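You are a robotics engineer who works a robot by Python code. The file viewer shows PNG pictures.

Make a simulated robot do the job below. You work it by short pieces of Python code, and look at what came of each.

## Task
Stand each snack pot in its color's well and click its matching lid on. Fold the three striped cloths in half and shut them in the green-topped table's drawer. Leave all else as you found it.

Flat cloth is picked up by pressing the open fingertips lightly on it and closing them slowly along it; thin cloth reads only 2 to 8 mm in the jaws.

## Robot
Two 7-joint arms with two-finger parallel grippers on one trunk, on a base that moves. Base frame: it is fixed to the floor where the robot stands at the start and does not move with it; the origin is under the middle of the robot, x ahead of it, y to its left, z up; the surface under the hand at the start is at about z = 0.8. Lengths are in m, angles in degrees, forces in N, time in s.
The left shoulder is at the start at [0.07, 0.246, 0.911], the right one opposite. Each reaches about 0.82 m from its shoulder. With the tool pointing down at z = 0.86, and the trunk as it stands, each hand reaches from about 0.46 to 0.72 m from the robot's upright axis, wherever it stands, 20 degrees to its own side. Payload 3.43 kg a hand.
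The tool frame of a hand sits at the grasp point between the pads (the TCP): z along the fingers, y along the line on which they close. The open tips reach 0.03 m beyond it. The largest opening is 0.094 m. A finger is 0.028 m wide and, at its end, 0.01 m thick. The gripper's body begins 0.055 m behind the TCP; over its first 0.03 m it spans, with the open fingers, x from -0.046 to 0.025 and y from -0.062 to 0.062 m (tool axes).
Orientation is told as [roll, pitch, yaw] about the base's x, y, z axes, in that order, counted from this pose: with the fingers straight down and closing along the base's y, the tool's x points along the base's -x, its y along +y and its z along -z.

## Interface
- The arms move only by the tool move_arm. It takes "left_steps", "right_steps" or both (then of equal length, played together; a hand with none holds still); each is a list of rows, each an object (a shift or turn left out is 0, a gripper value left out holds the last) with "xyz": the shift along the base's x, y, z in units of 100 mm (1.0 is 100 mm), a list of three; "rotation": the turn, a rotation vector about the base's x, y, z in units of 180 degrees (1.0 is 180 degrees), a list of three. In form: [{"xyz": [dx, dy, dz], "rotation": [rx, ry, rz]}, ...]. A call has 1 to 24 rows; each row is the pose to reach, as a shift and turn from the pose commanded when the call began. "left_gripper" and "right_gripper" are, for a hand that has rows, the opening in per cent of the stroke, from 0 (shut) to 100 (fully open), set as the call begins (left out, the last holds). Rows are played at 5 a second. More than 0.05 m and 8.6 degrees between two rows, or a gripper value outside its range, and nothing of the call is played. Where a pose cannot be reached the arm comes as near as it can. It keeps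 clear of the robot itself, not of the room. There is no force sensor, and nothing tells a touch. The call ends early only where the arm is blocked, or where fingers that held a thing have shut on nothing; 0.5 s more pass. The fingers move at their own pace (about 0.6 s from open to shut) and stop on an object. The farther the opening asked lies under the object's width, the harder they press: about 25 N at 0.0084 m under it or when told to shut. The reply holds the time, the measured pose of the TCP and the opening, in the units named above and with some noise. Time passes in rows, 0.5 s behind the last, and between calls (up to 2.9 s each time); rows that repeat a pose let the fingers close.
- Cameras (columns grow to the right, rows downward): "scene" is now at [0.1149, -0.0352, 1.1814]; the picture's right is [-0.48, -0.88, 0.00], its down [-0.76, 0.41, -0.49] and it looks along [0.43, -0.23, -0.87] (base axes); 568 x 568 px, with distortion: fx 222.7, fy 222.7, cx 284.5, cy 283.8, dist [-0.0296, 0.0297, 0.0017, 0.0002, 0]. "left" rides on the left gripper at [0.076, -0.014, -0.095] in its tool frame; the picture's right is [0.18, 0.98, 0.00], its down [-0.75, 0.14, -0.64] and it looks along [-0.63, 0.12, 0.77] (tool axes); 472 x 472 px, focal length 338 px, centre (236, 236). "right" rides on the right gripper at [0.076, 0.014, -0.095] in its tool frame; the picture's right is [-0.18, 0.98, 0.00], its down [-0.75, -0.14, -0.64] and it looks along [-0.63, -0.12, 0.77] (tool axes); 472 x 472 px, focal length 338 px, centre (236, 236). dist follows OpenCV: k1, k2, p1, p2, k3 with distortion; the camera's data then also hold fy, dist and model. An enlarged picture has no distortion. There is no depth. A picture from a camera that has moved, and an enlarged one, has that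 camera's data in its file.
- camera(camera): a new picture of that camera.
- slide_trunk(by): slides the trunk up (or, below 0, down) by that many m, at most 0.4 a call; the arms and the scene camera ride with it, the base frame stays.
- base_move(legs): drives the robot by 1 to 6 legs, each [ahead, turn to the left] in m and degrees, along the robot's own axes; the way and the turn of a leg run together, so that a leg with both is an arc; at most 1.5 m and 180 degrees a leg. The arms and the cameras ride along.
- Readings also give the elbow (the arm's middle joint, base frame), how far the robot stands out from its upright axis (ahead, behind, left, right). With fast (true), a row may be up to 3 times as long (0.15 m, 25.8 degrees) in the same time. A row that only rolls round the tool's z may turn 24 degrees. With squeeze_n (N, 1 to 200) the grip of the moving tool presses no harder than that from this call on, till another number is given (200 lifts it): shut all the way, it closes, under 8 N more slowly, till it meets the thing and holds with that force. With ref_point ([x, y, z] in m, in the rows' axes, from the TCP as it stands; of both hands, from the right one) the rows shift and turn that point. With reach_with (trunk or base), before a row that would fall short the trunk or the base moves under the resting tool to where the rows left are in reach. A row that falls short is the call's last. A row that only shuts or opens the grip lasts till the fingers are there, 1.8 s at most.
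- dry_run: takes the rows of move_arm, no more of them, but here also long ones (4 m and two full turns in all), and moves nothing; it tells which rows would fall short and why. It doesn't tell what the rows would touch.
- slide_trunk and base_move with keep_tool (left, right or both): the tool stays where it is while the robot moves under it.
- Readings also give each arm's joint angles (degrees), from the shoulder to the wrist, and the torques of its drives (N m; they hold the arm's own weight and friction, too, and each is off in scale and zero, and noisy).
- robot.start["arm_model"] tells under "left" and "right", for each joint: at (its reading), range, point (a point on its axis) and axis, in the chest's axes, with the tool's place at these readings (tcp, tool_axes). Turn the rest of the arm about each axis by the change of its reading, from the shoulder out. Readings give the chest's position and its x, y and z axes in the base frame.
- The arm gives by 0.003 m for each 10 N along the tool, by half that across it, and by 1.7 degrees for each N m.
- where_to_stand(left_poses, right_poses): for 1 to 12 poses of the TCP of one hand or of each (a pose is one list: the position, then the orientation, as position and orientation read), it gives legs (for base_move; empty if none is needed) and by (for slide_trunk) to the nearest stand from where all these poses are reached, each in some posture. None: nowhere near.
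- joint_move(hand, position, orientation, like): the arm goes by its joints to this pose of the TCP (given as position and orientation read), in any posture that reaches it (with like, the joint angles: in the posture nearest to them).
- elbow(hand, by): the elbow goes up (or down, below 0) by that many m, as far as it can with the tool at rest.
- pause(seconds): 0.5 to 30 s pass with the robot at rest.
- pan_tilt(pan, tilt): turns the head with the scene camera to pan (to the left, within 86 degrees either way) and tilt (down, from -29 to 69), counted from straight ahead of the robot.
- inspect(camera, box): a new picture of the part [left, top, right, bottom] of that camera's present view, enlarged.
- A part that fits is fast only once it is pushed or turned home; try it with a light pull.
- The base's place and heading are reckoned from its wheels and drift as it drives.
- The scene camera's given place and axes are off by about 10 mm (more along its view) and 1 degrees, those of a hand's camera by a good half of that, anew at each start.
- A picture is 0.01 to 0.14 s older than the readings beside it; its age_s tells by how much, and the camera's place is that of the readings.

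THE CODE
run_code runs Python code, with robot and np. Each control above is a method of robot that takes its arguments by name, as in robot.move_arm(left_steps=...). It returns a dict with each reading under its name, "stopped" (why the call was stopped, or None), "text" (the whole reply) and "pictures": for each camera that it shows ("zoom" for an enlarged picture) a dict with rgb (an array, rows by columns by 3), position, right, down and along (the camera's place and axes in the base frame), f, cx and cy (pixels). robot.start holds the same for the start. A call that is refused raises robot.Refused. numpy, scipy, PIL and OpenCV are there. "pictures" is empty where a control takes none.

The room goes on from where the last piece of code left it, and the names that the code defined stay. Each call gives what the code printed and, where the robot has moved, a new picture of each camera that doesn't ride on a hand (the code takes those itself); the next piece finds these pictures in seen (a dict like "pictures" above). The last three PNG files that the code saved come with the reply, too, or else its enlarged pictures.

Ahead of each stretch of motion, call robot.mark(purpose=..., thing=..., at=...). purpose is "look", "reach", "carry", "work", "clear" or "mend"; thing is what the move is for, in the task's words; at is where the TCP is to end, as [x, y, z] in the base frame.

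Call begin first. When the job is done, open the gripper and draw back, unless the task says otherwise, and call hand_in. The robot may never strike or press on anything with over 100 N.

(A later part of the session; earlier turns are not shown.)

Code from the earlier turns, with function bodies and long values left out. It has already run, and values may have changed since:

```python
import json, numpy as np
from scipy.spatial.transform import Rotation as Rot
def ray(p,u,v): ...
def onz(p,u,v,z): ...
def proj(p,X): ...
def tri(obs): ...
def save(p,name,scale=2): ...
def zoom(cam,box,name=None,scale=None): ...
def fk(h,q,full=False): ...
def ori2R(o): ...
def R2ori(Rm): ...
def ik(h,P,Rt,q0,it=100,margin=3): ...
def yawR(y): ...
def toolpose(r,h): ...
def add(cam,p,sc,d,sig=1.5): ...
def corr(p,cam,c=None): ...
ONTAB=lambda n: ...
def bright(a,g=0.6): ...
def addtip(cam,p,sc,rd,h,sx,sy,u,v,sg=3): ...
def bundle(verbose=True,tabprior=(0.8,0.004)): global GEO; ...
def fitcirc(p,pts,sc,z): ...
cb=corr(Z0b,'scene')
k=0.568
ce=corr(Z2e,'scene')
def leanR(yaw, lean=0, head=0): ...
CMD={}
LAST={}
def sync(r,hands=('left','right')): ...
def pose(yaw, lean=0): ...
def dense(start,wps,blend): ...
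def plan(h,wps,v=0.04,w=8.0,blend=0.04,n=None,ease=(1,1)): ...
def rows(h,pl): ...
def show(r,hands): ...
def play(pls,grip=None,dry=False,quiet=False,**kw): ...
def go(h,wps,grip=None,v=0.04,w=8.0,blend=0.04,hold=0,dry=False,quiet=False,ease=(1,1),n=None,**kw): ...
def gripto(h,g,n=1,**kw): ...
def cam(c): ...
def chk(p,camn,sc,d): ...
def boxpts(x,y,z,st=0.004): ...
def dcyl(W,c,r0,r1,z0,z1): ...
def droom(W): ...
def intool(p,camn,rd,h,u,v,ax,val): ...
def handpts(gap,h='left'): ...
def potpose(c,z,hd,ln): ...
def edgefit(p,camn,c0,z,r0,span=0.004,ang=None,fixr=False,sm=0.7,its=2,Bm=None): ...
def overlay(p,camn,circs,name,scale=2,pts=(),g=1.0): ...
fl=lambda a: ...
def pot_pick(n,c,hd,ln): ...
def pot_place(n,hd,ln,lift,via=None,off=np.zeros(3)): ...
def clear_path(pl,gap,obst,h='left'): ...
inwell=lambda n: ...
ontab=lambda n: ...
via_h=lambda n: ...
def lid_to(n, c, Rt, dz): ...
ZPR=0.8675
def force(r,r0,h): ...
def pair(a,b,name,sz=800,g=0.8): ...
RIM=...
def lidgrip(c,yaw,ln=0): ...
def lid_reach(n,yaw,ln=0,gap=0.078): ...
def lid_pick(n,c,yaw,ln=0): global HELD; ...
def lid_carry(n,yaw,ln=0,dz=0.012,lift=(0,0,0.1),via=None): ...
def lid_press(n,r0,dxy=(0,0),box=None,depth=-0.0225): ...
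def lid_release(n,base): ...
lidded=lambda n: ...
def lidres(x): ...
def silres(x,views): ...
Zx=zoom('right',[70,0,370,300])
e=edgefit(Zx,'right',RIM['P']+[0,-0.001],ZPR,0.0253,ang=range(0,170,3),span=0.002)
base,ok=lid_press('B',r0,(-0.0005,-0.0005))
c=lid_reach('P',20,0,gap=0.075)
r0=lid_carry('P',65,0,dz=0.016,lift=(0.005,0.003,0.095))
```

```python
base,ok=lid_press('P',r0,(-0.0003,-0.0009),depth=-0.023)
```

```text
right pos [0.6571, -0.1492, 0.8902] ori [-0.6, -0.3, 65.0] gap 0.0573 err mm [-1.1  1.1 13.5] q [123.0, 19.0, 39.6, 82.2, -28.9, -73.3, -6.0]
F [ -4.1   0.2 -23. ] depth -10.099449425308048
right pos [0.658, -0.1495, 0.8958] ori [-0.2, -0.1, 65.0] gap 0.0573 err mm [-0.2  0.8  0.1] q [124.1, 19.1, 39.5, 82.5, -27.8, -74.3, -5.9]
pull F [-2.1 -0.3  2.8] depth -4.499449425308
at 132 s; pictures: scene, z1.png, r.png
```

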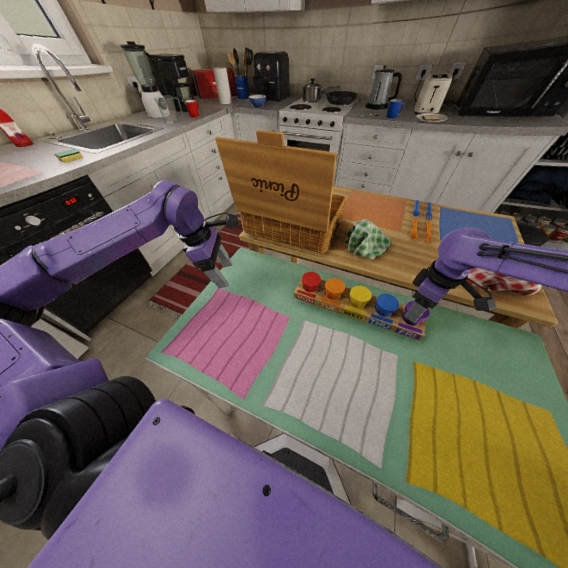

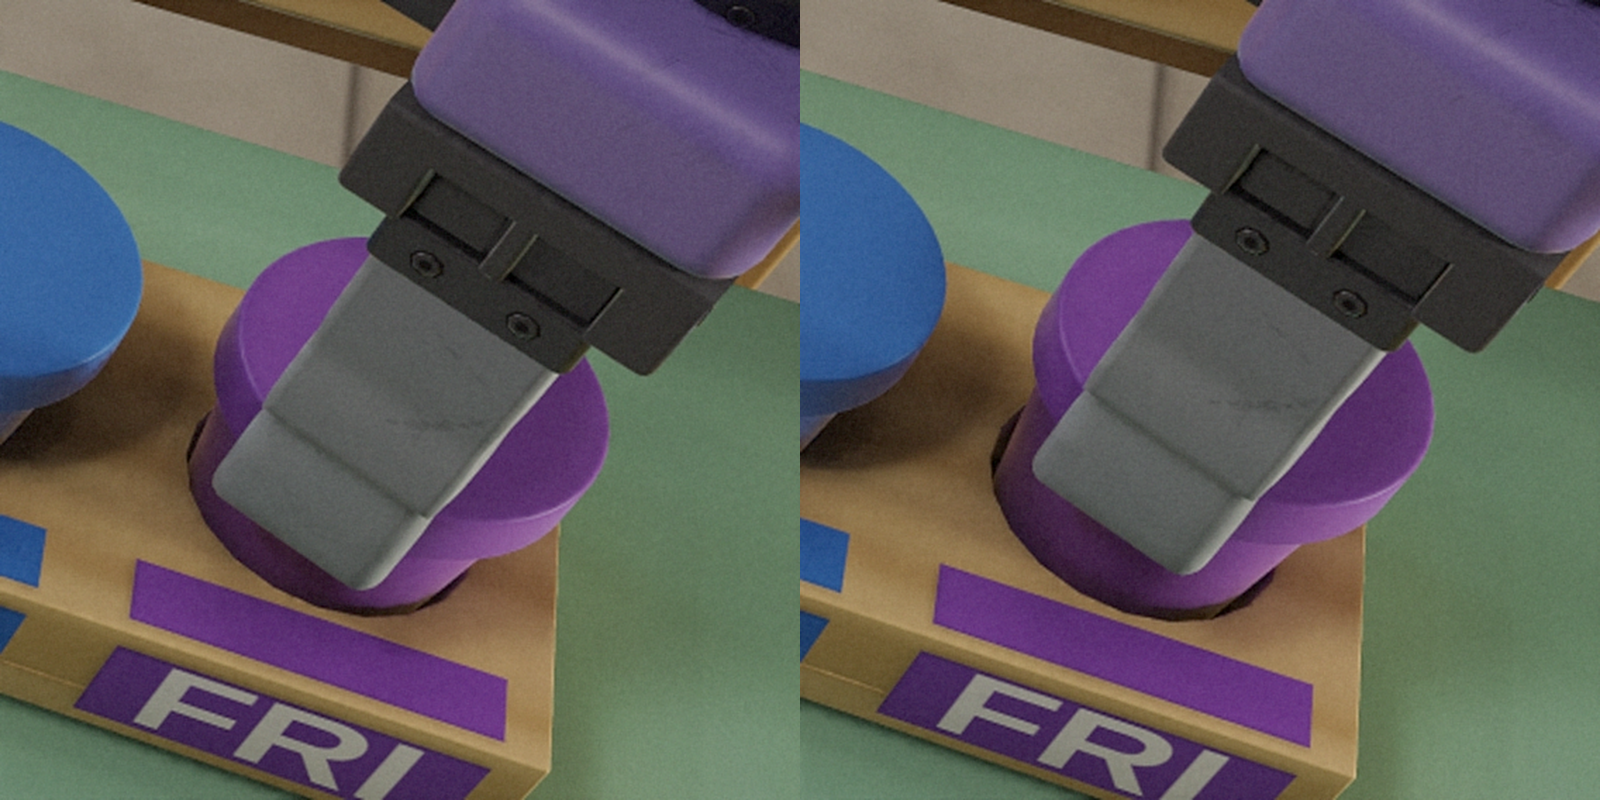

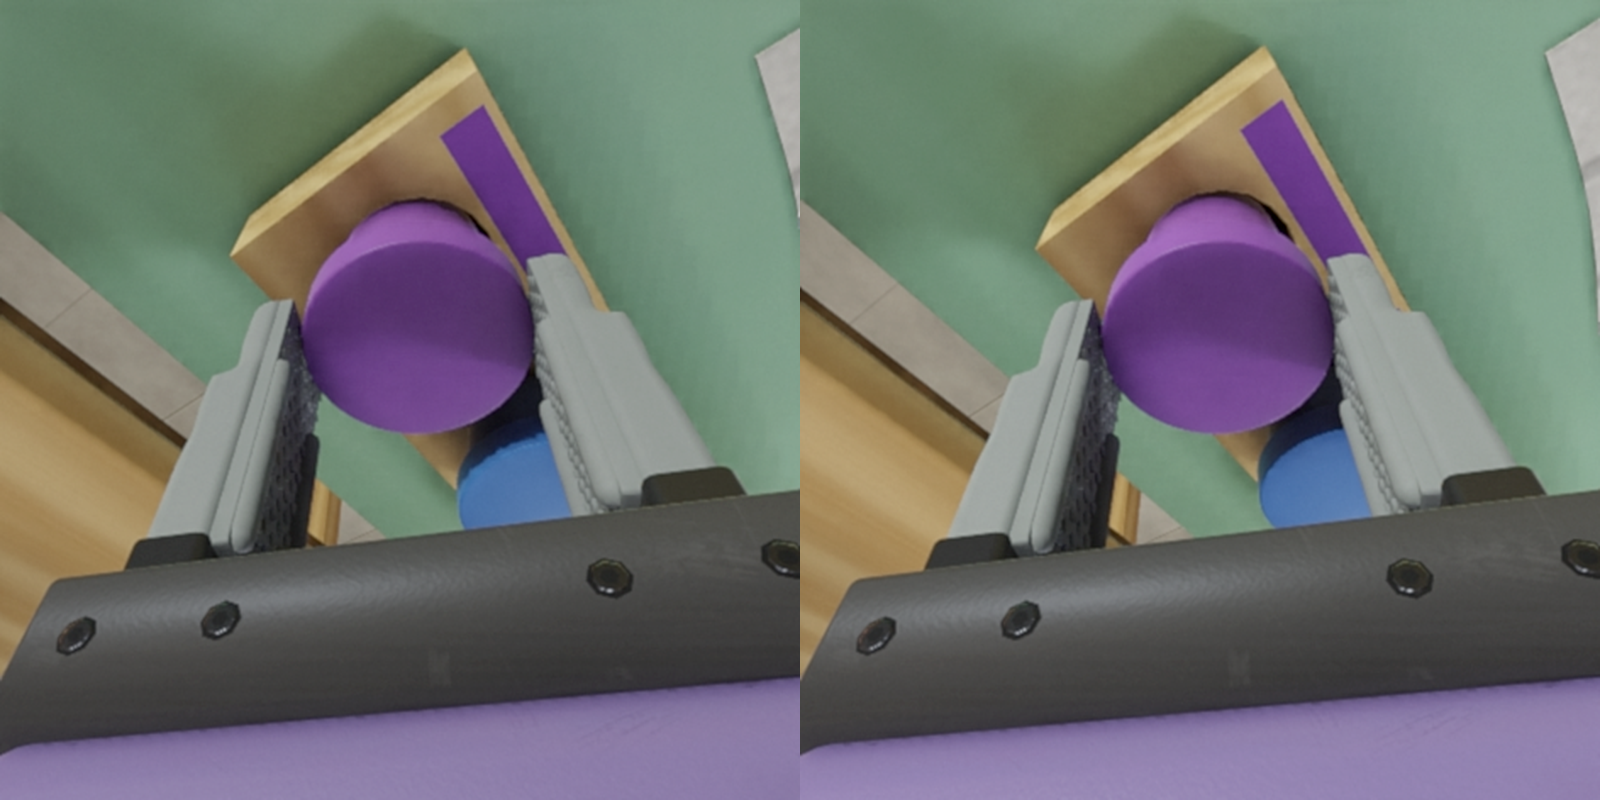

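```python
lid_release('P',base)
P0,R0_=CMD['right']
robot.mark(purpose='clear',thing='purple lid',at=[0.56,-0.17,0.96])
go('right',[(P0+[0,0,0.05],R0_),(np.array([0.56,-0.17,0.96]),yawR(95))],v=0.04,blend=0.03)
Zdone=zoom('scene',[290,245,440,355],'z1.png')
S4=cam('scene')
robot.mark(purpose='look',thing='room behind the robot',at=[0.56,-0.17,0.96])
r=robot.pan_tilt(pan=-86,tilt=42)
S5=cam('scene'); save(S5,'s.png')
```

```text
right pos [0.5594, -0.1692, 0.9606] ori [-0.1, 0.0, 95.0] gap 0.0733 err mm [-0.6  0.8  0.6] q [138.8, 35.7, 44.1, 108.3, -32.2, -82.2, -21.2]
at 138 s; pictures: scene, z1.png, s.png
```

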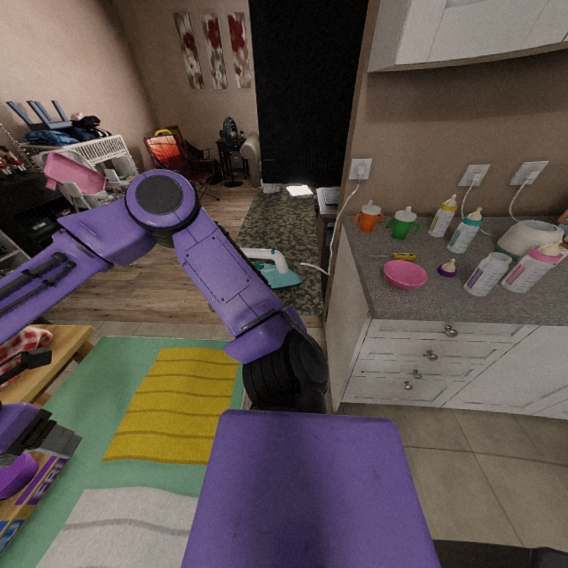

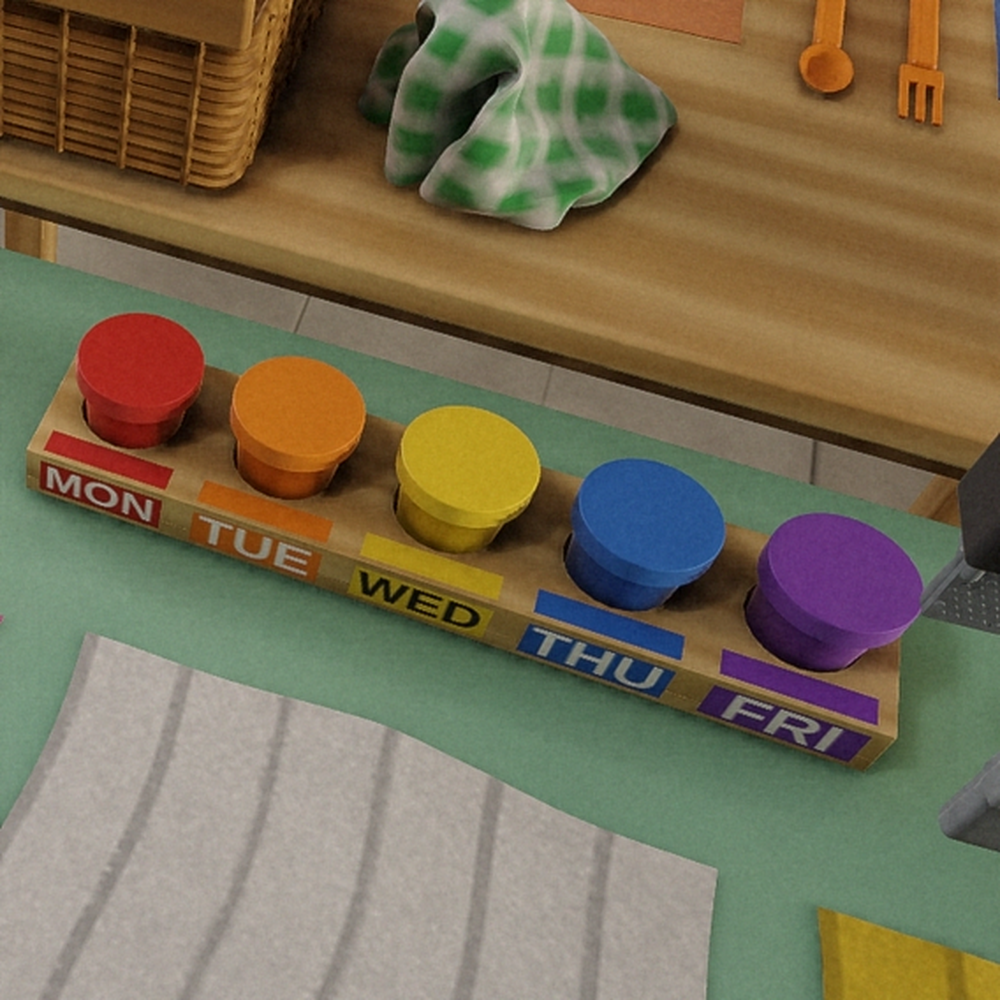

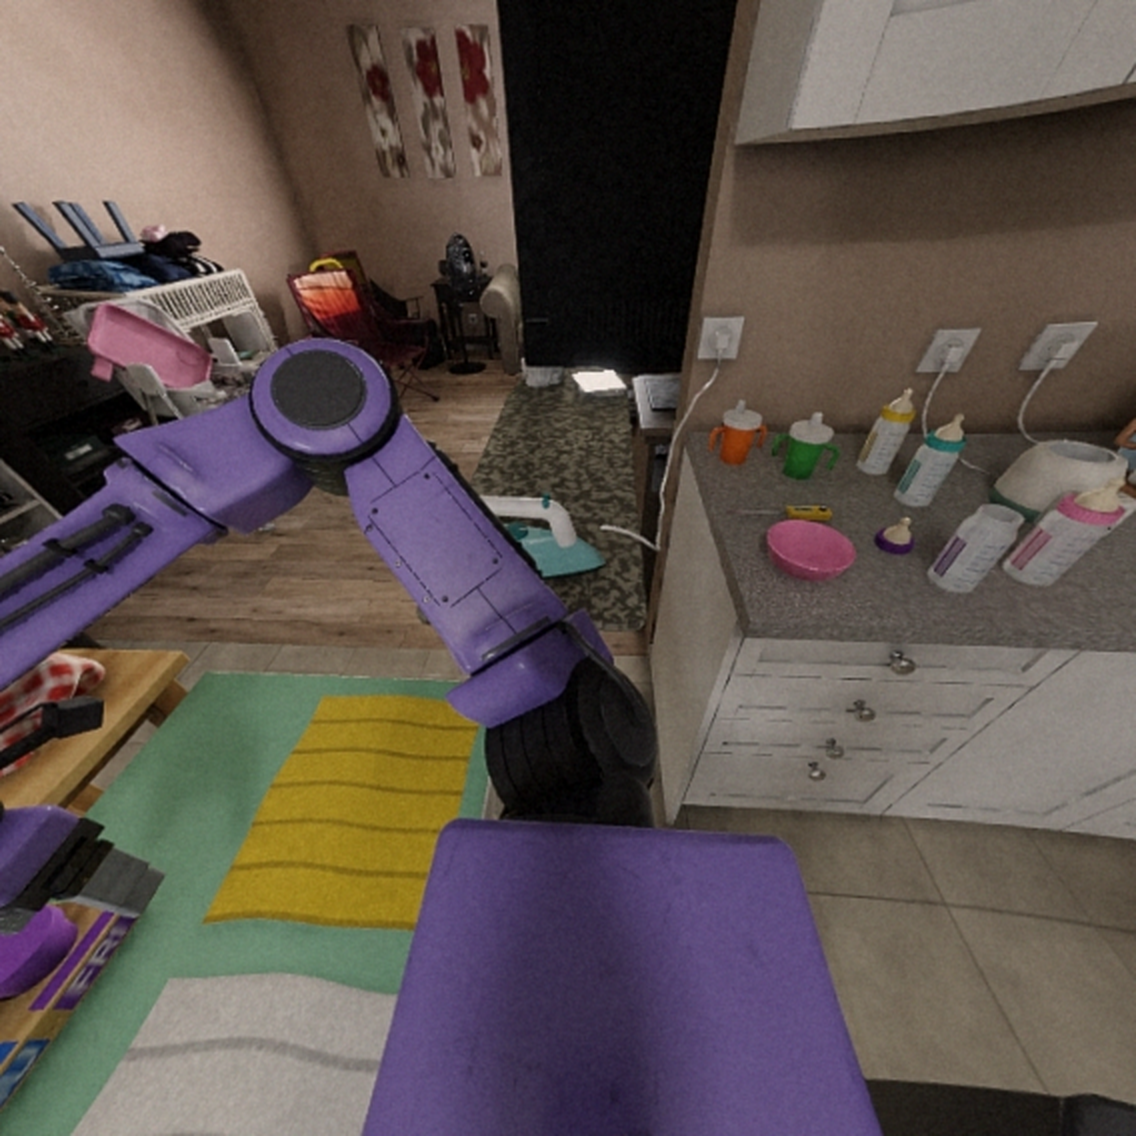

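```python
c5=corr(S5,'scene'); print(c5['position'])
for n,(u,v),z in [('cab foot',(675,822),0),('cab foot2',(1130,862),0),('cab door bottom',(688,800),0.1),('ctr corner',(748,630),0.9),('ctr edge',(1130,648),0.9),('ctr back',(686,432),0.9),('bowl',(812,548),0.94),('bottle',(952,580),0.9),('bottle2',(1030,572),0.9),('floor',(1130,1080),0),('floor2',(880,1070),0),('chestR',(795,840),1.18),('chestF',(447,822),1.18),('column',(870,1082),1.2)]:
    print(n,onz(c5,u/2,v/2,z))
o_,d=ray(c5,748/2,630/2)
for z in(0.8,0.85,0.9,0.95): print(z,onz(c5,748/2,630/2,z))
print('iron',[onz(c5,600/2,565/2,z) for z in (0.7,0.8,0.9)])
```

```text
[ 0.1427 -0.0895  1.3891]
cab foot [-0.1061 -0.5697  0.    ]
cab foot2 [-1.2484 -0.5676  0.    ]
cab door bottom [-0.1303 -0.5925  0.1   ]
ctr corner [-0.078  -0.5153  0.9   ]
ctr edge [-0.5599 -0.5089  0.9   ]
ctr back [-0.0808 -1.162   0.9   ]
bowl [-0.2017 -0.6551  0.94  ]
bottle [-0.4213 -0.6324  0.9   ]
bottle2 [-0.5486 -0.6564  0.9   ]
floor [-0.9096 -0.2044  0.    ]
floor2 [-0.4567 -0.1483  0.    ]
chestR [ 0.0564 -0.1575  1.18  ]
chestF [ 0.2037 -0.1568  1.18  ]
column [ 0.0648 -0.0953  1.2   ]
0.8 [-0.1232 -0.6023  0.8   ]
0.85 [-0.1006 -0.5588  0.85  ]
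0.9 [-0.078  -0.5153  0.9   ]
0.95 [-0.0555 -0.4718  0.95  ]
iron [array([ 0.1282, -0.8759,  0.7   ]), array([ 0.1303, -0.7618,  0.8   ]), array([ 0.1324, -0.6477,  0.9   ])]
at 138 s; pictures: none, as the robot has not moved
```

```python
robot.mark(purpose='reach',thing='drawer',at=[0.31,-0.285,0.96])
r=robot.base_move(legs=[[-0.188,0],[0,-15]]); print(r['text']); sync(r)
robot.mark(purpose='look',thing='drawer',at=fl(r['right_position']))
r=robot.pan_tilt(pan=0,tilt=60); sync(r)
S6=cam('scene'); save(S6,'s.png'); R9=cam('right'); L13=cam('left'); pair(L13,R9,'h.png',944,1)
```

```text
clock: 140.7
left_position: [0.4143, 0.2327, 0.9604]
left_orientation: [0.0, 15.0, 99.3]
left_finger_gap: 0.066
left_joint angles: [131.5, 88.3, 58.6, 116.3, 71.7, 104.6, -69.5]
left_joint torques: [8.76, -6.98, 8.17, -1.57, 0.18, 0.05, -0.06]
left_elbow: [0.147, 0.488, 1.092]
right_position: [0.312, -0.289, 0.9602]
right_orientation: [0.0, 0.1, 79.5]
right_finger_gap: 0.0733
right_joint angles: [138.7, 35.6, 43.9, 108.1, -32.1, -82.2, -21.3]
right_joint torques: [12.63, -3.03, 8.67, -4.86, -0.01, -0.07, 0.22]
right_elbow: [0.036, -0.45, 1.253]
trunk travel left (down, up): [-0.661, 0.179]
robot x, y, heading: [-0.0981, 0.0011, -15.5]
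stands out: [0.53, 0.27, 0.6, 0.48]
chest position: [-0.0979, 0.0009, 1.0808]
chest axes: [[0.9636, -0.2673, -0.0001], [0.2673, 0.9636, -0.0003], [0.0002, 0.0003, 1.0]]
head pan, tilt: [-85.9, 42.0]
at 143 s; pictures: scene, s.png, h.png
```

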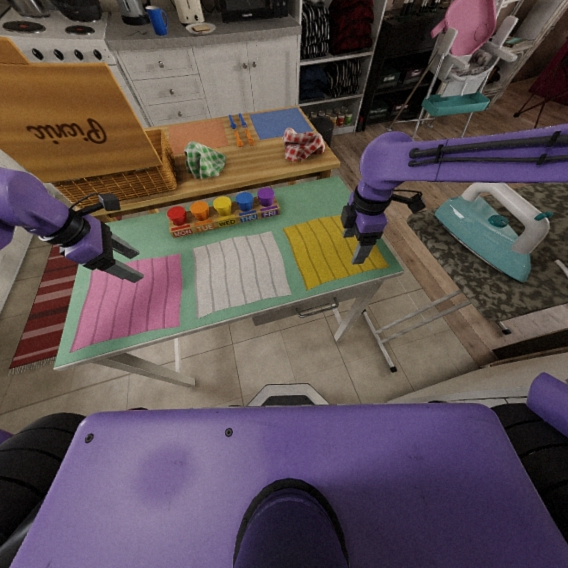

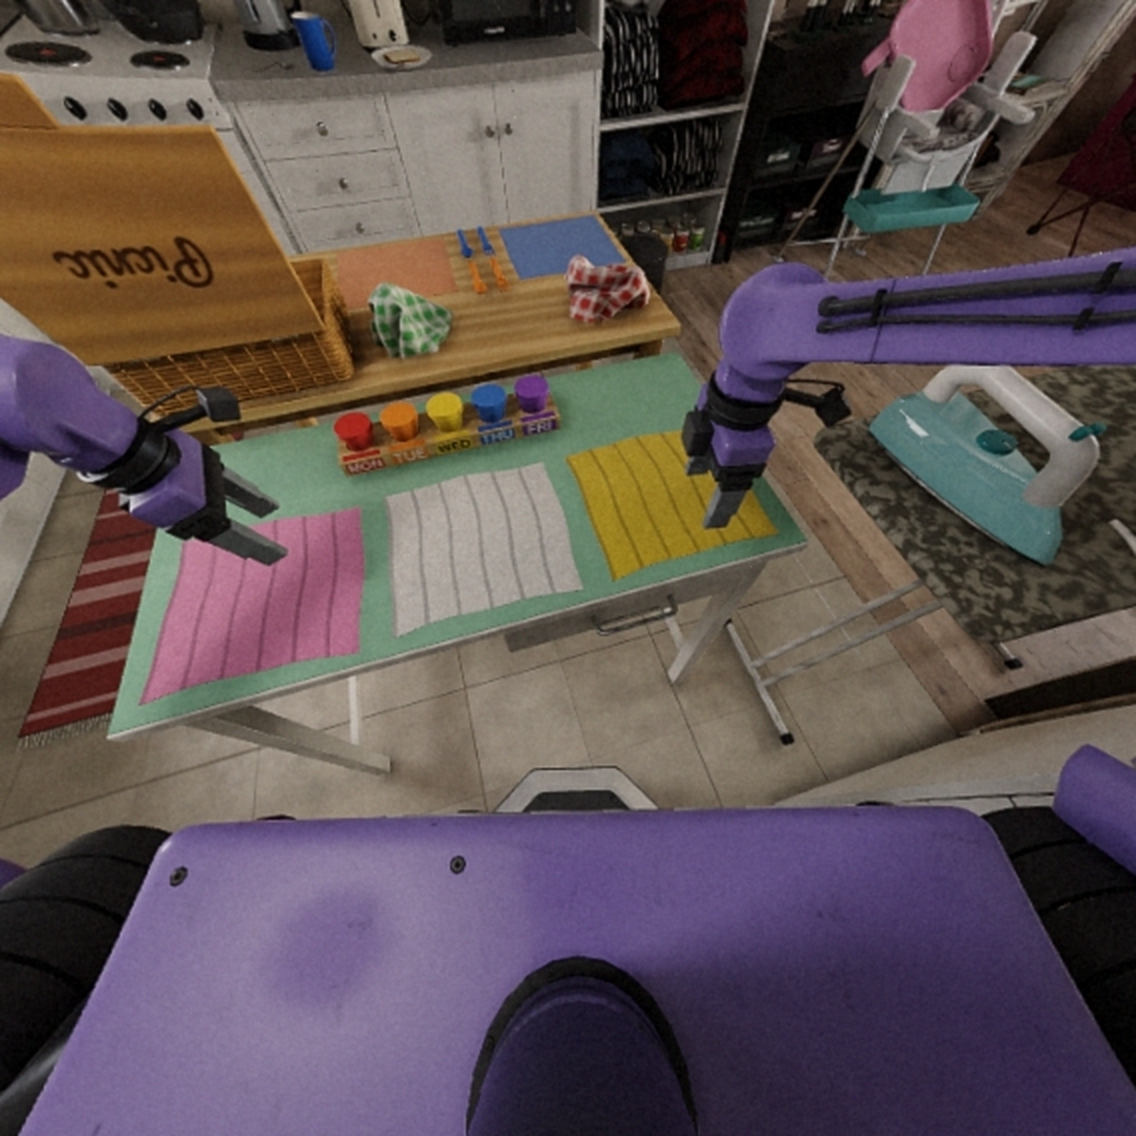

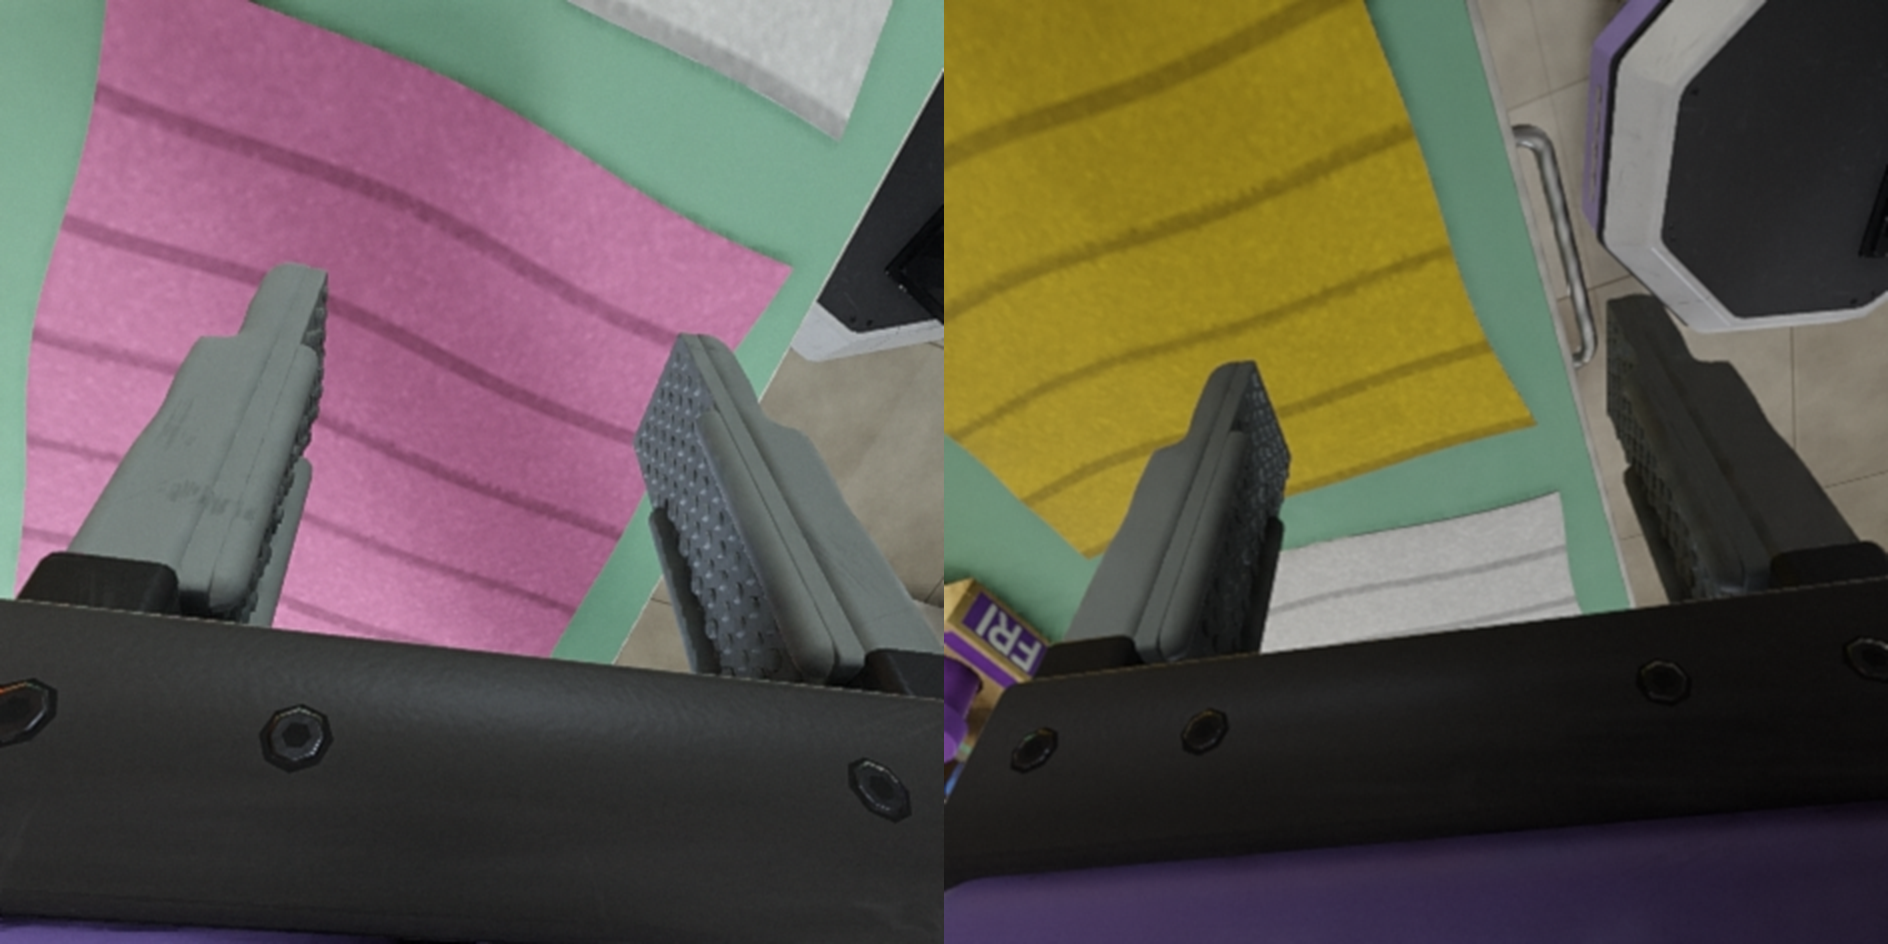

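```python
Z6a=zoom('scene',[240,255,410,425],'z1.png')
Z6b=zoom('scene',[170,200,310,340],'z2.png')
ZR9=zoom('right',[250,40,400,270],'r.png')
c6=corr(S6,'scene')
print('iron tip',tri([(c6,1049/2,562/2),(c5,603/2,563/2)]),'iron top',tri([(c6,1088/2,428/2),(c5,547/2,500/2)]))
```

```text
iron tip (array([ 0.1265, -0.6742,  0.8827]), array([0.0009, 0.0009])) iron top (array([ 0.2148, -0.6487,  1.0248]), array([0.0006, 0.0006]))
at 143 s; pictures: z1.png, z2.png, r.png
```

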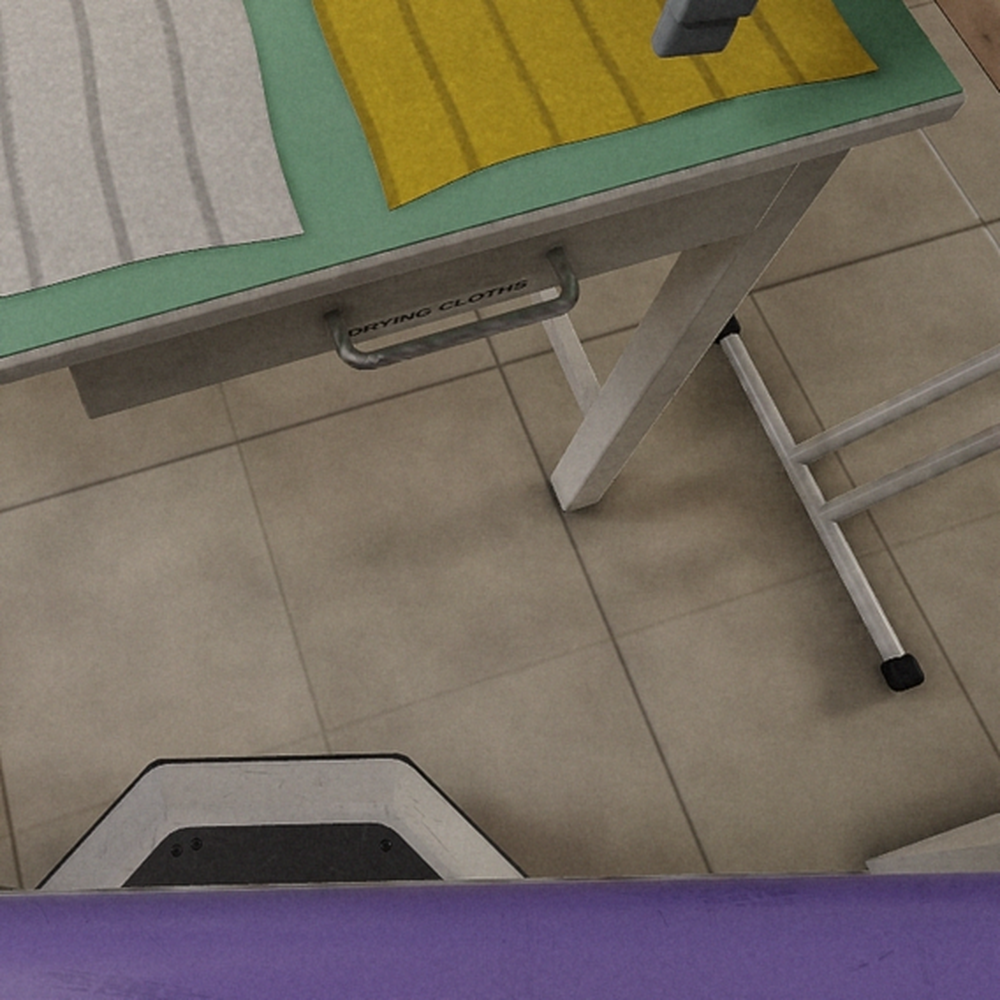

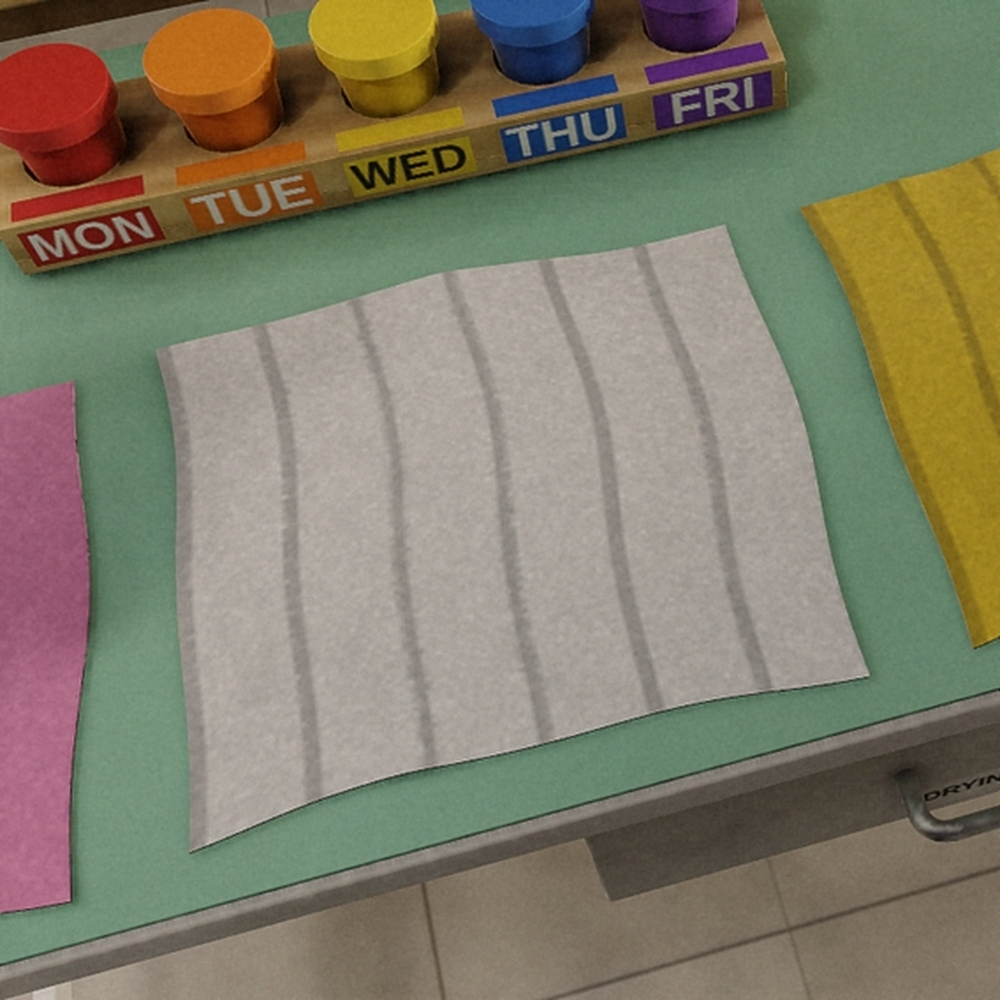

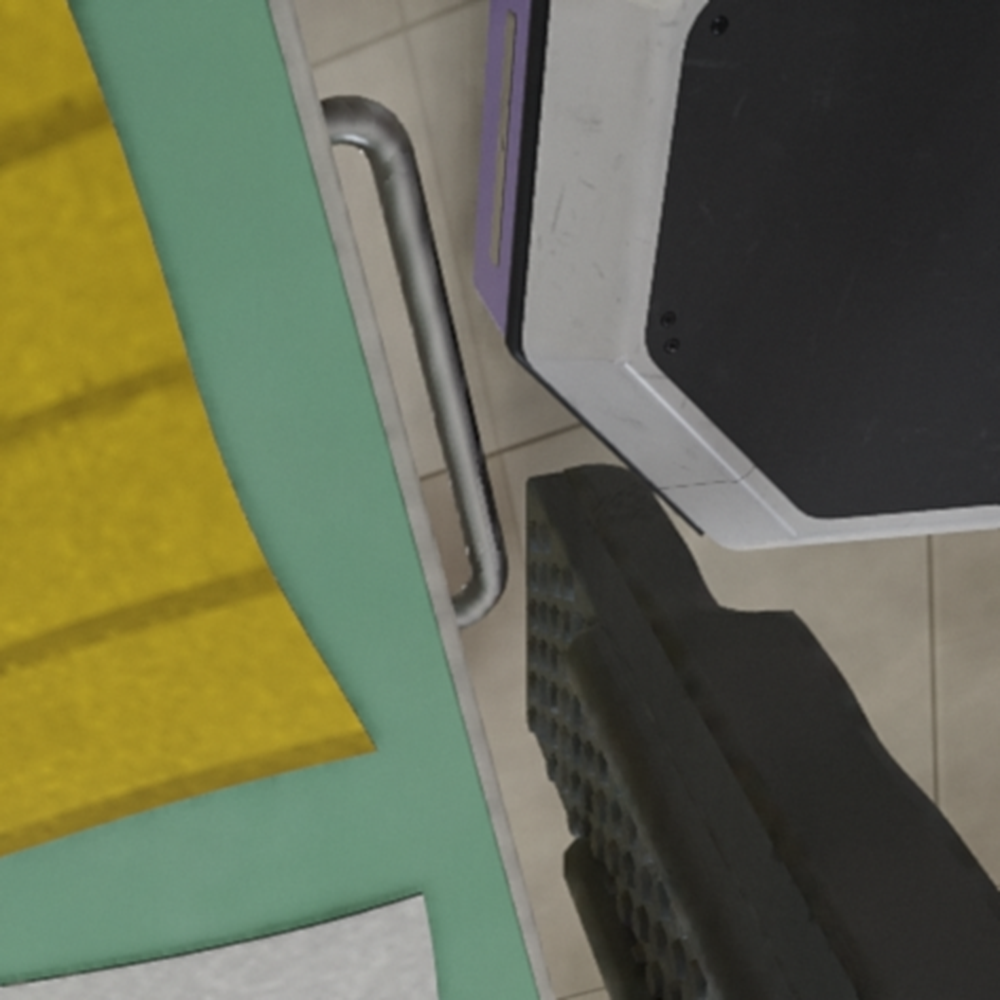

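```python
chk(Z6b,'scene',1000,dict(wBL=(156,349),wBR=(725,225),wFR=(869,677),wFL=(190,853),yBL=(801,208),yFL=(974,648),pBR=(75,380),pFR=(70,902)))
chk(Z6a,'scene',1000,dict(yFR=(878,70),tabFR=(963,91),yFL=(390,209),wFR=(304,233)))
chk(ZR9,'right',1000,dict(yFL=(377,751),wFR=(424,894)))
chk(L13,'left',944,dict(pFR=(792,267),wFL=(840,140)))
chk(S6,'scene',1136,dict(pFL=(139,704),tabFL=(108,737)))
ca=corr(Z6a,'scene'); cr=corr(ZR9,'right')
def plane(c,a,b,sc):
    o1,d1=ray(c,a[0]*sc,a[1]*sc); o2,d2=ray(c,b[0]*sc,b[1]*sc); n=np.cross(d1,d2); return n/np.linalg.norm(n),o1
n1,o1=plane(cr,(402,205),(481,520),.472)
for u,v in[(385,356),(460,335),(540,313)]:
    o_,d=ray(ca,u*k,v*k); print('bar',o_+d*((o1-o_)@n1)/(d@n1))
print('bendR',tri([(ca,566*k,300*k),(cr,383*.472,135*.472)]),'bendL',tri([(ca,353*k,357*k),(cr,487*.472,592*.472)]))
print('footL',tri([(ca,333*k,318*k),(ce,416*k,324*k),(cb,357*k,503*k)]),'LL',tri([(ca,91*k,419*k),(ce,59*k,188*k),(cb,101*k,680*k)]))
onx=lambda c,u,v,x:(lambda o,d:o+d*(x-o[0])/d[0])(*ray(c,u,v))
print('top underside',onx(ca,460*k,255*k,0.274),'panel top left',onx(ca,69*k,367*k,0.288),'leg',onx(ca,800*k,162*k,0.288),onx(ca,850*k,148*k,0.288))
print('board',[onz(c6,u/2,v/2,0.88) for u,v in[(815,440),(900,570),(975,642),(1130,608)]])
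```

```text
scene wBL [0.5566 0.1323 0.8002] [ 4.2 -0.8  0. ]
scene wBR [ 0.5522 -0.1374  0.8003] [ 2.7 -0.8  0. ]
scene wFR [ 0.2982 -0.1295  0.8002] [ 1.6 -0.1  0. ]
scene wFL [0.3022 0.1401 0.8003] [1.2 4.4 0. ]
scene yBL [ 0.5519 -0.1754  0.8002] [ 2.8 -1.3  0. ]
scene yFL [ 0.2983 -0.1742  0.8002] [2.1 0.9 0. ]
scene pBR [0.5492 0.1692 0.8002] [ 3.9 -2.2  0. ]
scene pFR [0.2956 0.1852 0.8002] [ 1.7 -0.7  0. ]
scene yFR [ 0.3018 -0.4447  0.8003] [1.6 0.8 0. ]
scene tabFR [ 0.278  -0.4806  0.7988] [ 3.4 -5.8  0. ]
scene yFL [ 0.2988 -0.1745  0.8002] [2.5 0.6 0. ]
scene wFR [ 0.2985 -0.1301  0.8002] [ 1.9 -0.7  0. ]
right yFL [ 0.2995 -0.1728  0.8002] [3.2 2.3 0. ]
right wFR [ 0.2996 -0.1287  0.8002] [2.9 0.7 0. ]
left pFR [0.2967 0.1851 0.8002] [ 2.8 -0.8  0. ]
left wFL [0.3036 0.1408 0.8003] [2.6 5.  0. ]
scene pFL [0.3086 0.4541 0.8003] [3.2 3.4 0. ]
scene tabFL [0.2774 0.4814 0.7988] [3.9 1.  0. ]
bar [ 0.2597 -0.1647  0.7094]
bar [ 0.2598 -0.2078  0.7082]
bar [ 0.2598 -0.2548  0.7064]
bendR (array([ 0.2604, -0.2684,  0.7141]), array([0.0005, 0.0005])) bendL (array([ 0.2629, -0.1475,  0.7128]), array([0., 0.]))
footL (array([ 0.2859, -0.1437,  0.7159]), array([0.0004, 0.0008, 0.0006])) LL (array([ 0.2854, -0.0035,  0.6696]), array([0.0013, 0.0015, 0.0011]))
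top underside [ 0.274  -0.2043  0.7796] panel top left [ 0.288  -0.0025  0.7447] leg [ 0.288  -0.4134  0.7443] [ 0.288  -0.444   0.7442]
board [array([ 0.3983, -0.5272,  0.88  ]), array([ 0.1688, -0.5019,  0.88  ]), array([ 0.0648, -0.52  ,  0.88  ]), array([ 0.0536, -0.7078,  0.88  ])]
at 143 s; pictures: none, as the robot has not moved
```

```python
def dbox(W,lo,hi): return np.linalg.norm(np.maximum(np.maximum(np.array(lo)-W,W-np.array(hi)),0),axis=1).min()
TAB=([0.277,-0.48,0.78],[0.77,0.483,0.799]); PANEL=([0.289,-0.42,0.665],[0.6,0,0.78])
BOARD=([0.03,-1.5,0.84],[0.43,-0.495,0.885]); IRON=([0.1,-0.76,0.88],[0.38,-0.58,1.035]); CTR=([-1.5,-1.2,0],[-0.07,-0.52,0.9])
def chest():
    Cc=np.array(LAST['chest position']); A=np.array(LAST['chest axes'])
    hd=np.radians(LAST['robot x, y, heading'][2]); Rz=Rot.from_euler('z',hd).as_matrix()
    if abs(A[1,0]-Rz[1,0])>abs(A.T[1,0]-Rz[1,0]): A=A.T
    return Cc,A
def simpath(h,pl,q=None,CA=None,every=3,pr=True):
    Cc,A=CA or chest(); q=np.array(LAST[h+'_joint angles']) if q is None else q; dm=[]
    for i,(P,Rt) in enumerate(pl):
        q,ok=ik(h,A.T@(P-Cc),A.T@Rt,q,margin=1); pts=fk(h,q,True)[2]@A.T+Cc
        seg=np.vstack([np.linspace(pts[1],pts[3],8),np.linspace(pts[3],pts[5],8)])
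        dm.append([dbox(seg,*b)-0.06 for b in(TAB,BOARD,IRON,CTR)])
        if pr and (i%every==0 or i==len(pl)-1 or not ok): print(h[0],i,P.round(3),ok,q.round(0),'elb',pts[3].round(2))
    print('arm clear tab/board/iron/ctr',(np.min(dm,0)*1000).round()); return q
BAR=np.array([0.260,-0.209,0.710])
def barpose(b,ln,dep=0.017): 
    Rt=leanR(90,ln,0); return b-Rt[:,2]*dep,Rt
Pb,Rb=barpose(BAR,50); preb=Pb-Rb[:,2]*0.04
wps=[(np.array([0.215,-0.235,0.875]),leanR(88,25,0)),(preb-Rb[:,2]*0.03+[0,0,0.005],Rb),(preb,Rb)]
pl=plan('right',wps+[(Pb,Rb)],v=0.02); H=handpts(0.032,'right')
print('hand clear',min(dbox(P+H@Rt.T,*TAB) for P,Rt in pl),min(dbox(P+H@Rt.T,*PANEL) for P,Rt in pl))
pull=[barpose(BAR-[d,0,0],50-30*d/0.24) for d in np.arange(0.02,0.25,0.02)]
simpath('right',pl+pull)
play({'right':pl+pull},dry=True)
```

```text
hand clear 0.03055425365993274 0.0016861567779166697
r 0 [ 0.305 -0.285  0.954] True [140.  37.  44. 112. -36. -79. -20.] elb [ 0.03 -0.45  1.25]
r 3 [ 0.265 -0.263  0.919] True [143.  42.  40. 129. -58. -64. -12.] elb [ 0.01 -0.47  1.25]
r 6 [ 0.227 -0.241  0.883] False [145.  39.  33. 143. -87. -52.   7.] elb [ 0.01 -0.46  1.26]
r 7 [ 0.218 -0.235  0.868] False [144.  32.  31. 143. -99. -45.  17.] elb [ 0.03 -0.43  1.27]
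r 8 [ 0.211 -0.229  0.851] False [ 138.   29.   31.  143. -113.  -49.   30.] elb [ 0.05 -0.43  1.26]
r 9 [ 0.206 -0.225  0.833] False [ 128.   30.   33.  143. -125.  -58.   41.] elb [ 0.08 -0.44  1.22]
r 10 [ 0.203 -0.22   0.815] False [ 121.   28.   32.  143. -136.  -68.   54.] elb [ 0.1  -0.44  1.19]
r 11 [ 0.199 -0.216  0.797] False [ 116.   19.   28.  143. -145.  -78.   71.] elb [ 0.13 -0.41  1.18]
r 12 [ 0.198 -0.212  0.778] False [ 112.   10.   23.  143. -148.  -92.   87.] elb [ 0.16 -0.37  1.16]
r 13 [ 0.203 -0.209  0.76 ] False [ 111.   10.   22.  143. -148.  -93.   89.] elb [ 0.16 -0.37  1.16]
r 15 [ 0.231 -0.209  0.734] True [ 109.    7.   21.  136. -151.  -88.   88.] elb [ 0.17 -0.36  1.15]
r 18 [ 0.227 -0.209  0.721] True [ 108.    7.   21.  134. -151.  -85.   87.] elb [ 0.17 -0.35  1.14]
r 21 [ 0.169 -0.209  0.723] True [ 108.    7.   20.  142. -148.  -85.   87.] elb [ 0.17 -0.36  1.14]
r 22 [ 0.15  -0.209  0.723] False [ 107.    5.   20.  143. -147.  -85.   89.] elb [ 0.17 -0.34  1.14]
r 23 [ 0.13  -0.209  0.724] False [ 107.    1.   19.  143. -145.  -84.   92.] elb [ 0.18 -0.32  1.14]
r 24 [ 0.111 -0.209  0.724] False [ 106.   -3.   19.  143. -144.  -84.   95.] elb [ 0.19 -0.31  1.13]
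r 25 [ 0.092 -0.209  0.725] False [ 104.   -6.   19.  143. -142.  -83.   97.] elb [ 0.19 -0.29  1.12]
r 26 [ 0.072 -0.209  0.725] False [ 102.   -8.   19.  143. -140.  -84.   97.] elb [ 0.19 -0.28  1.11]
r 27 [ 0.053 -0.209  0.725] False [  99.   -9.   19.  143. -139.  -85.   98.] elb [ 0.19 -0.28  1.1 ]
r 28 [ 0.033 -0.209  0.726] False [  96.   -9.   19.  143. -137.  -86.   98.] elb [ 0.19 -0.28  1.08]
r 29 [ 0.014 -0.209  0.726] False [  92.  -10.   19.  143. -136.  -88.   99.] elb [ 0.19 -0.28  1.06]
arm clear tab/board/iron/ctr [121. 181. 154. 242.]
dry 30 rows: right hand would fall short: row 7, 8, 9, 10, 11, 12, 13, 14, 15, 16, 17, 18, 19, 20, 21, 22, 23, 24 (row 7: joint 4 at its end (1 is at the shoulder); short by 0.038 m and 8.0 degrees; the last pose is in reach with the trunk moved by 0.1 m; with reach_with the robot looks for a place from which the rows are in reach)
at 143 s; pictures: scene
```

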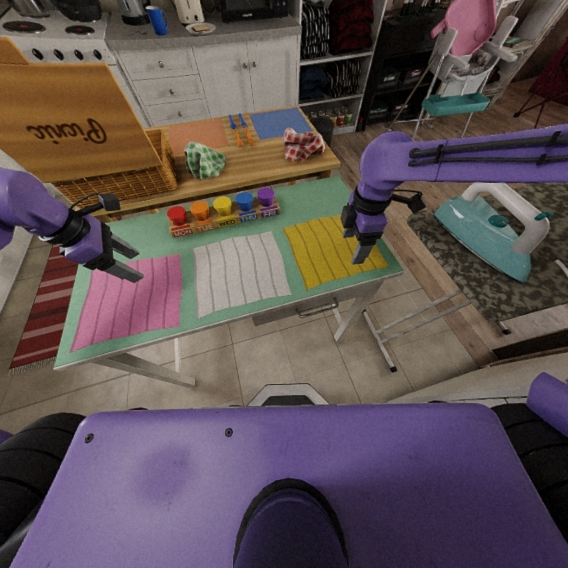

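```python
Cc,A=chest()
def okpath(h,pl,CA,q=None):
    Cc,A=CA; q=np.array(LAST[h+'_joint angles']) if q is None else q; Q=[];oks=[]
    for P,Rt in pl:
        q,ok=ik(h,A.T@(P-Cc),A.T@Rt,q,margin=1); Q.append(q); oks.append(ok)
    Q=np.array(Q); return all(oks),Q.min(0).round(0),Q.max(0).round(0)
for dz in(0.05,0.08,0.11,0.14):
    CA=(Cc+[0,0,dz],A); print('dz',dz)
    save_cmd=dict(CMD); CMD['right']=(CMD['right'][0]+[0,0,dz],CMD['right'][1]); CMD['left']=(CMD['left'][0]+[0,0,dz],CMD['left'][1])
    wps=[(np.array([0.24,-0.23,0.87]),leanR(88,10,0)),(preb+[-0.005,0,0.03],leanR(90,42,0)),(preb,Rb),(Pb,Rb)]
    pl=plan('right',wps,v=0.02); print(' approach',okpath('right',pl,CA),min(dbox(P+H@Rt.T,*TAB) for P,Rt in pl))
    print(' pull',okpath('right',pl+pull,CA))
    print(' L yellow',okpath('left',plan('left',[([0.427,0.09,0.83],yawR(90)),([0.427,-0.21,0.83],yawR(90)),([0.35,-0.2,0.98],None),([0.22,-0.1,0.9],None),([0.13,-0.1,0.72],None)]),CA))
    print(' R',okpath('right',plan('right',[([0.427,-0.1,0.83],yawR(90)),([0.427,-0.41,0.83],yawR(90)),([0.35,-0.4,0.98],None),([0.22,-0.3,0.9],None),([0.13,-0.3,0.72],leanR(90,20,0))]),CA))
    CMD.update(save_cmd)
```

```text
dz 0.05
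 approach (True, array([  87.,   25.,   31.,  110., -163.,  -89.,  -21.]), array([139.,  37.,  44., 140., -34., -48.,  67.])) 0.01597917731515776
 pull (False, array([  86.,    6.,   16.,  110., -163.,  -91.,  -21.]), array([139.,  37.,  44., 143., -34., -48.,  89.]))
 L yellow (True, array([ 86.,  -5.,  53.,  56.,  52.,  69., -67.]), array([130.,  86.,  72., 119.,  84., 101.,  26.]))
 R (True, array([  98.,   -1.,   24.,   69., -148.,  -84.,  -56.]), array([136.,  61.,  51., 140., -33., -56.,  18.]))
dz 0.08
 approach (True, array([  86.,   18.,   27.,  110., -163.,  -89.,  -21.]), array([138.,  37.,  44., 136., -34., -47.,  75.])) 0.016365608958627653
 pull (True, array([  80.,   18.,   18.,  110., -163.,  -90.,  -21.]), array([138.,  37.,  44., 142., -34., -47.,  75.]))
 L yellow (True, array([ 82.,  -6.,  51.,  53.,  49.,  67., -67.]), array([130.,  86.,  71., 118.,  83., 100.,  26.]))
 R (True, array([  91.,   -3.,   25.,   66., -153.,  -80.,  -58.]), array([136.,  58.,  50., 136., -34., -53.,  22.]))
dz 0.11
 approach (True, array([  83.,   12.,   24.,  110., -163.,  -89.,  -21.]), array([138.,  36.,  44., 132., -34., -46.,  80.])) 0.016937177883793005
 pull (True, array([  78.,   12.,   16.,  110., -163.,  -89.,  -21.]), array([138.,  36.,  44., 136., -34., -46.,  80.]))
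 L yellow (True, array([ 78.,  -8.,  49.,  49.,  47.,  65., -67.]), array([130.,  86.,  69., 117.,  82., 100.,  26.]))
 R (True, array([  84.,   -3.,   26.,   63., -157.,  -80.,  -59.]), array([136.,  54.,  49., 132., -34., -51.,  25.]))
dz 0.14
 approach (True, array([  79.,    7.,   21.,  105., -163.,  -89.,  -21.]), array([138.,  36.,  44., 128., -34., -45.,  85.])) 0.016145998590550513
 pull (True, array([  75.,    7.,   15.,  105., -163.,  -89.,  -21.]), array([138.,  36.,  44., 129., -34., -45.,  85.]))
 L yellow (True, array([ 74., -10.,  47.,  45.,  46.,  62., -67.]), array([130.,  86.,  67., 117.,  81., 100.,  26.]))
 R (True, array([  77.,   -6.,   27.,   58., -160.,  -80.,  -61.]), array([136.,  51.,  48., 128., -34., -48.,  27.]))
at 143 s; pictures: none, as the robot has not moved
```

```python
robot.mark(purpose='reach',thing='drawer handle',at=fl(Pb))
r=robot.slide_trunk(by=0.11,keep_tool='both'); print(r['text']); sync(r)
for ln in(50,42):
    Pb,Rb=barpose(BAR,ln); preb=Pb-Rb[:,2]*0.035
    wps=[(np.array([0.225,-0.23,0.875]),leanR(88,12,0)),(preb+[-0.01,0,0.03],leanR(90,ln-6,0)),(preb,Rb)]
    pl=plan('right',wps+[(Pb,Rb)],v=0.03); pull=[barpose(BAR-[d,0,0],ln-(ln-20)*d/0.24) for d in np.arange(0.04,0.25,0.04)]
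    print(ln,'hand clear',min(dbox(P+H@Rt.T,*TAB) for P,Rt in pl),min(dbox(P+H@Rt.T,*PANEL) for P,Rt in pl))
    simpath('right',pl+pull,every=4)
    play({'right':pl+pull},dry=True)
```

```text
clock: 145.0
left_position: [0.4144, 0.2326, 0.9594]
left_orientation: [0.1, 15.0, 99.3]
left_finger_gap: 0.066
left_joint angles: [121.9, 88.6, 49.8, 116.8, 72.4, 83.7, -63.5]
left_joint torques: [9.8, -4.49, 8.9, -0.24, -0.05, 0.18, -0.01]
left_elbow: [0.146, 0.488, 1.189]
right_position: [0.3121, -0.2892, 0.9592]
right_orientation: [0.1, 0.1, 79.5]
right_finger_gap: 0.0733
right_joint angles: [126.4, 33.3, 40.2, 109.0, -48.1, -67.0, -21.4]
right_joint torques: [13.57, -1.99, 8.88, -3.3, 0.0, -0.08, 0.23]
right_elbow: [0.074, -0.451, 1.321]
trunk travel left (down, up): [-0.771, 0.069]
robot x, y, heading: [-0.0981, 0.0011, -15.5]
stands out: [0.53, 0.27, 0.6, 0.47]
chest position: [-0.098, 0.0006, 1.19]
chest axes: [[0.9636, -0.2675, -0.0001], [0.2675, 0.9636, -0.0001], [0.0001, 0.0001, 1.0]]
head pan, tilt: [0.0, 60.0]
50 hand clear 0.022559275880394247 0.0016861567779166697
r 0 [ 0.302 -0.282  0.95 ] True [127.  34.  39. 112. -52. -64. -20.] elb [ 0.07 -0.45  1.32]
r 4 [ 0.233 -0.235  0.877] True [124.  28.  32. 130. -95. -45.   9.] elb [ 0.1  -0.43  1.32]
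r 8 [ 0.213 -0.213  0.789] True [  91.   30.   32.  130. -156.  -79.   59.] elb [ 0.12 -0.45  1.17]
r 12 [ 0.247 -0.209  0.721] True [  83.   12.   24.  111. -163.  -84.   80.] elb [ 0.16 -0.38  1.13]
r 16 [ 0.092 -0.209  0.725] True [  82.   16.   19.  130. -156.  -87.   78.] elb [ 0.15 -0.4   1.12]
r 18 [ 0.014 -0.209  0.726] True [  78.   17.   16.  136. -153.  -88.   79.] elb [ 0.14 -0.4   1.1 ]
arm clear tab/board/iron/ctr [121. 154. 112. 207.]
dry 19 rows: every row is in reach
42 hand clear 0.018311861979958773 0.00023639182944518167
r 0 [ 0.302 -0.282  0.95 ] True [127.  34.  39. 112. -52. -64. -20.] elb [ 0.07 -0.45  1.32]
r 4 [ 0.233 -0.234  0.876] True [123.  27.  32. 130. -97. -45.  10.] elb [ 0.1  -0.43  1.31]
r 8 [ 0.218 -0.209  0.772] True [  90.   28.   32.  126. -155.  -74.   57.] elb [ 0.13 -0.44  1.16]
r 12 [ 0.209 -0.209  0.723] True [  81.   25.   32.  118. -161.  -75.   61.] elb [ 0.13 -0.43  1.12]
r 16 [ 0.053 -0.209  0.726] True [  75.   30.   25.  134. -158.  -85.   63.] elb [ 0.1  -0.45  1.1 ]
r 17 [ 0.014 -0.209  0.726] True [  72.   31.   23.  136. -158.  -88.   64.] elb [ 0.09 -0.45  1.09]
arm clear tab/board/iron/ctr [109. 127.  78. 167.]
dry 18 rows: every row is in reach
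at 145 s; pictures: scene
```

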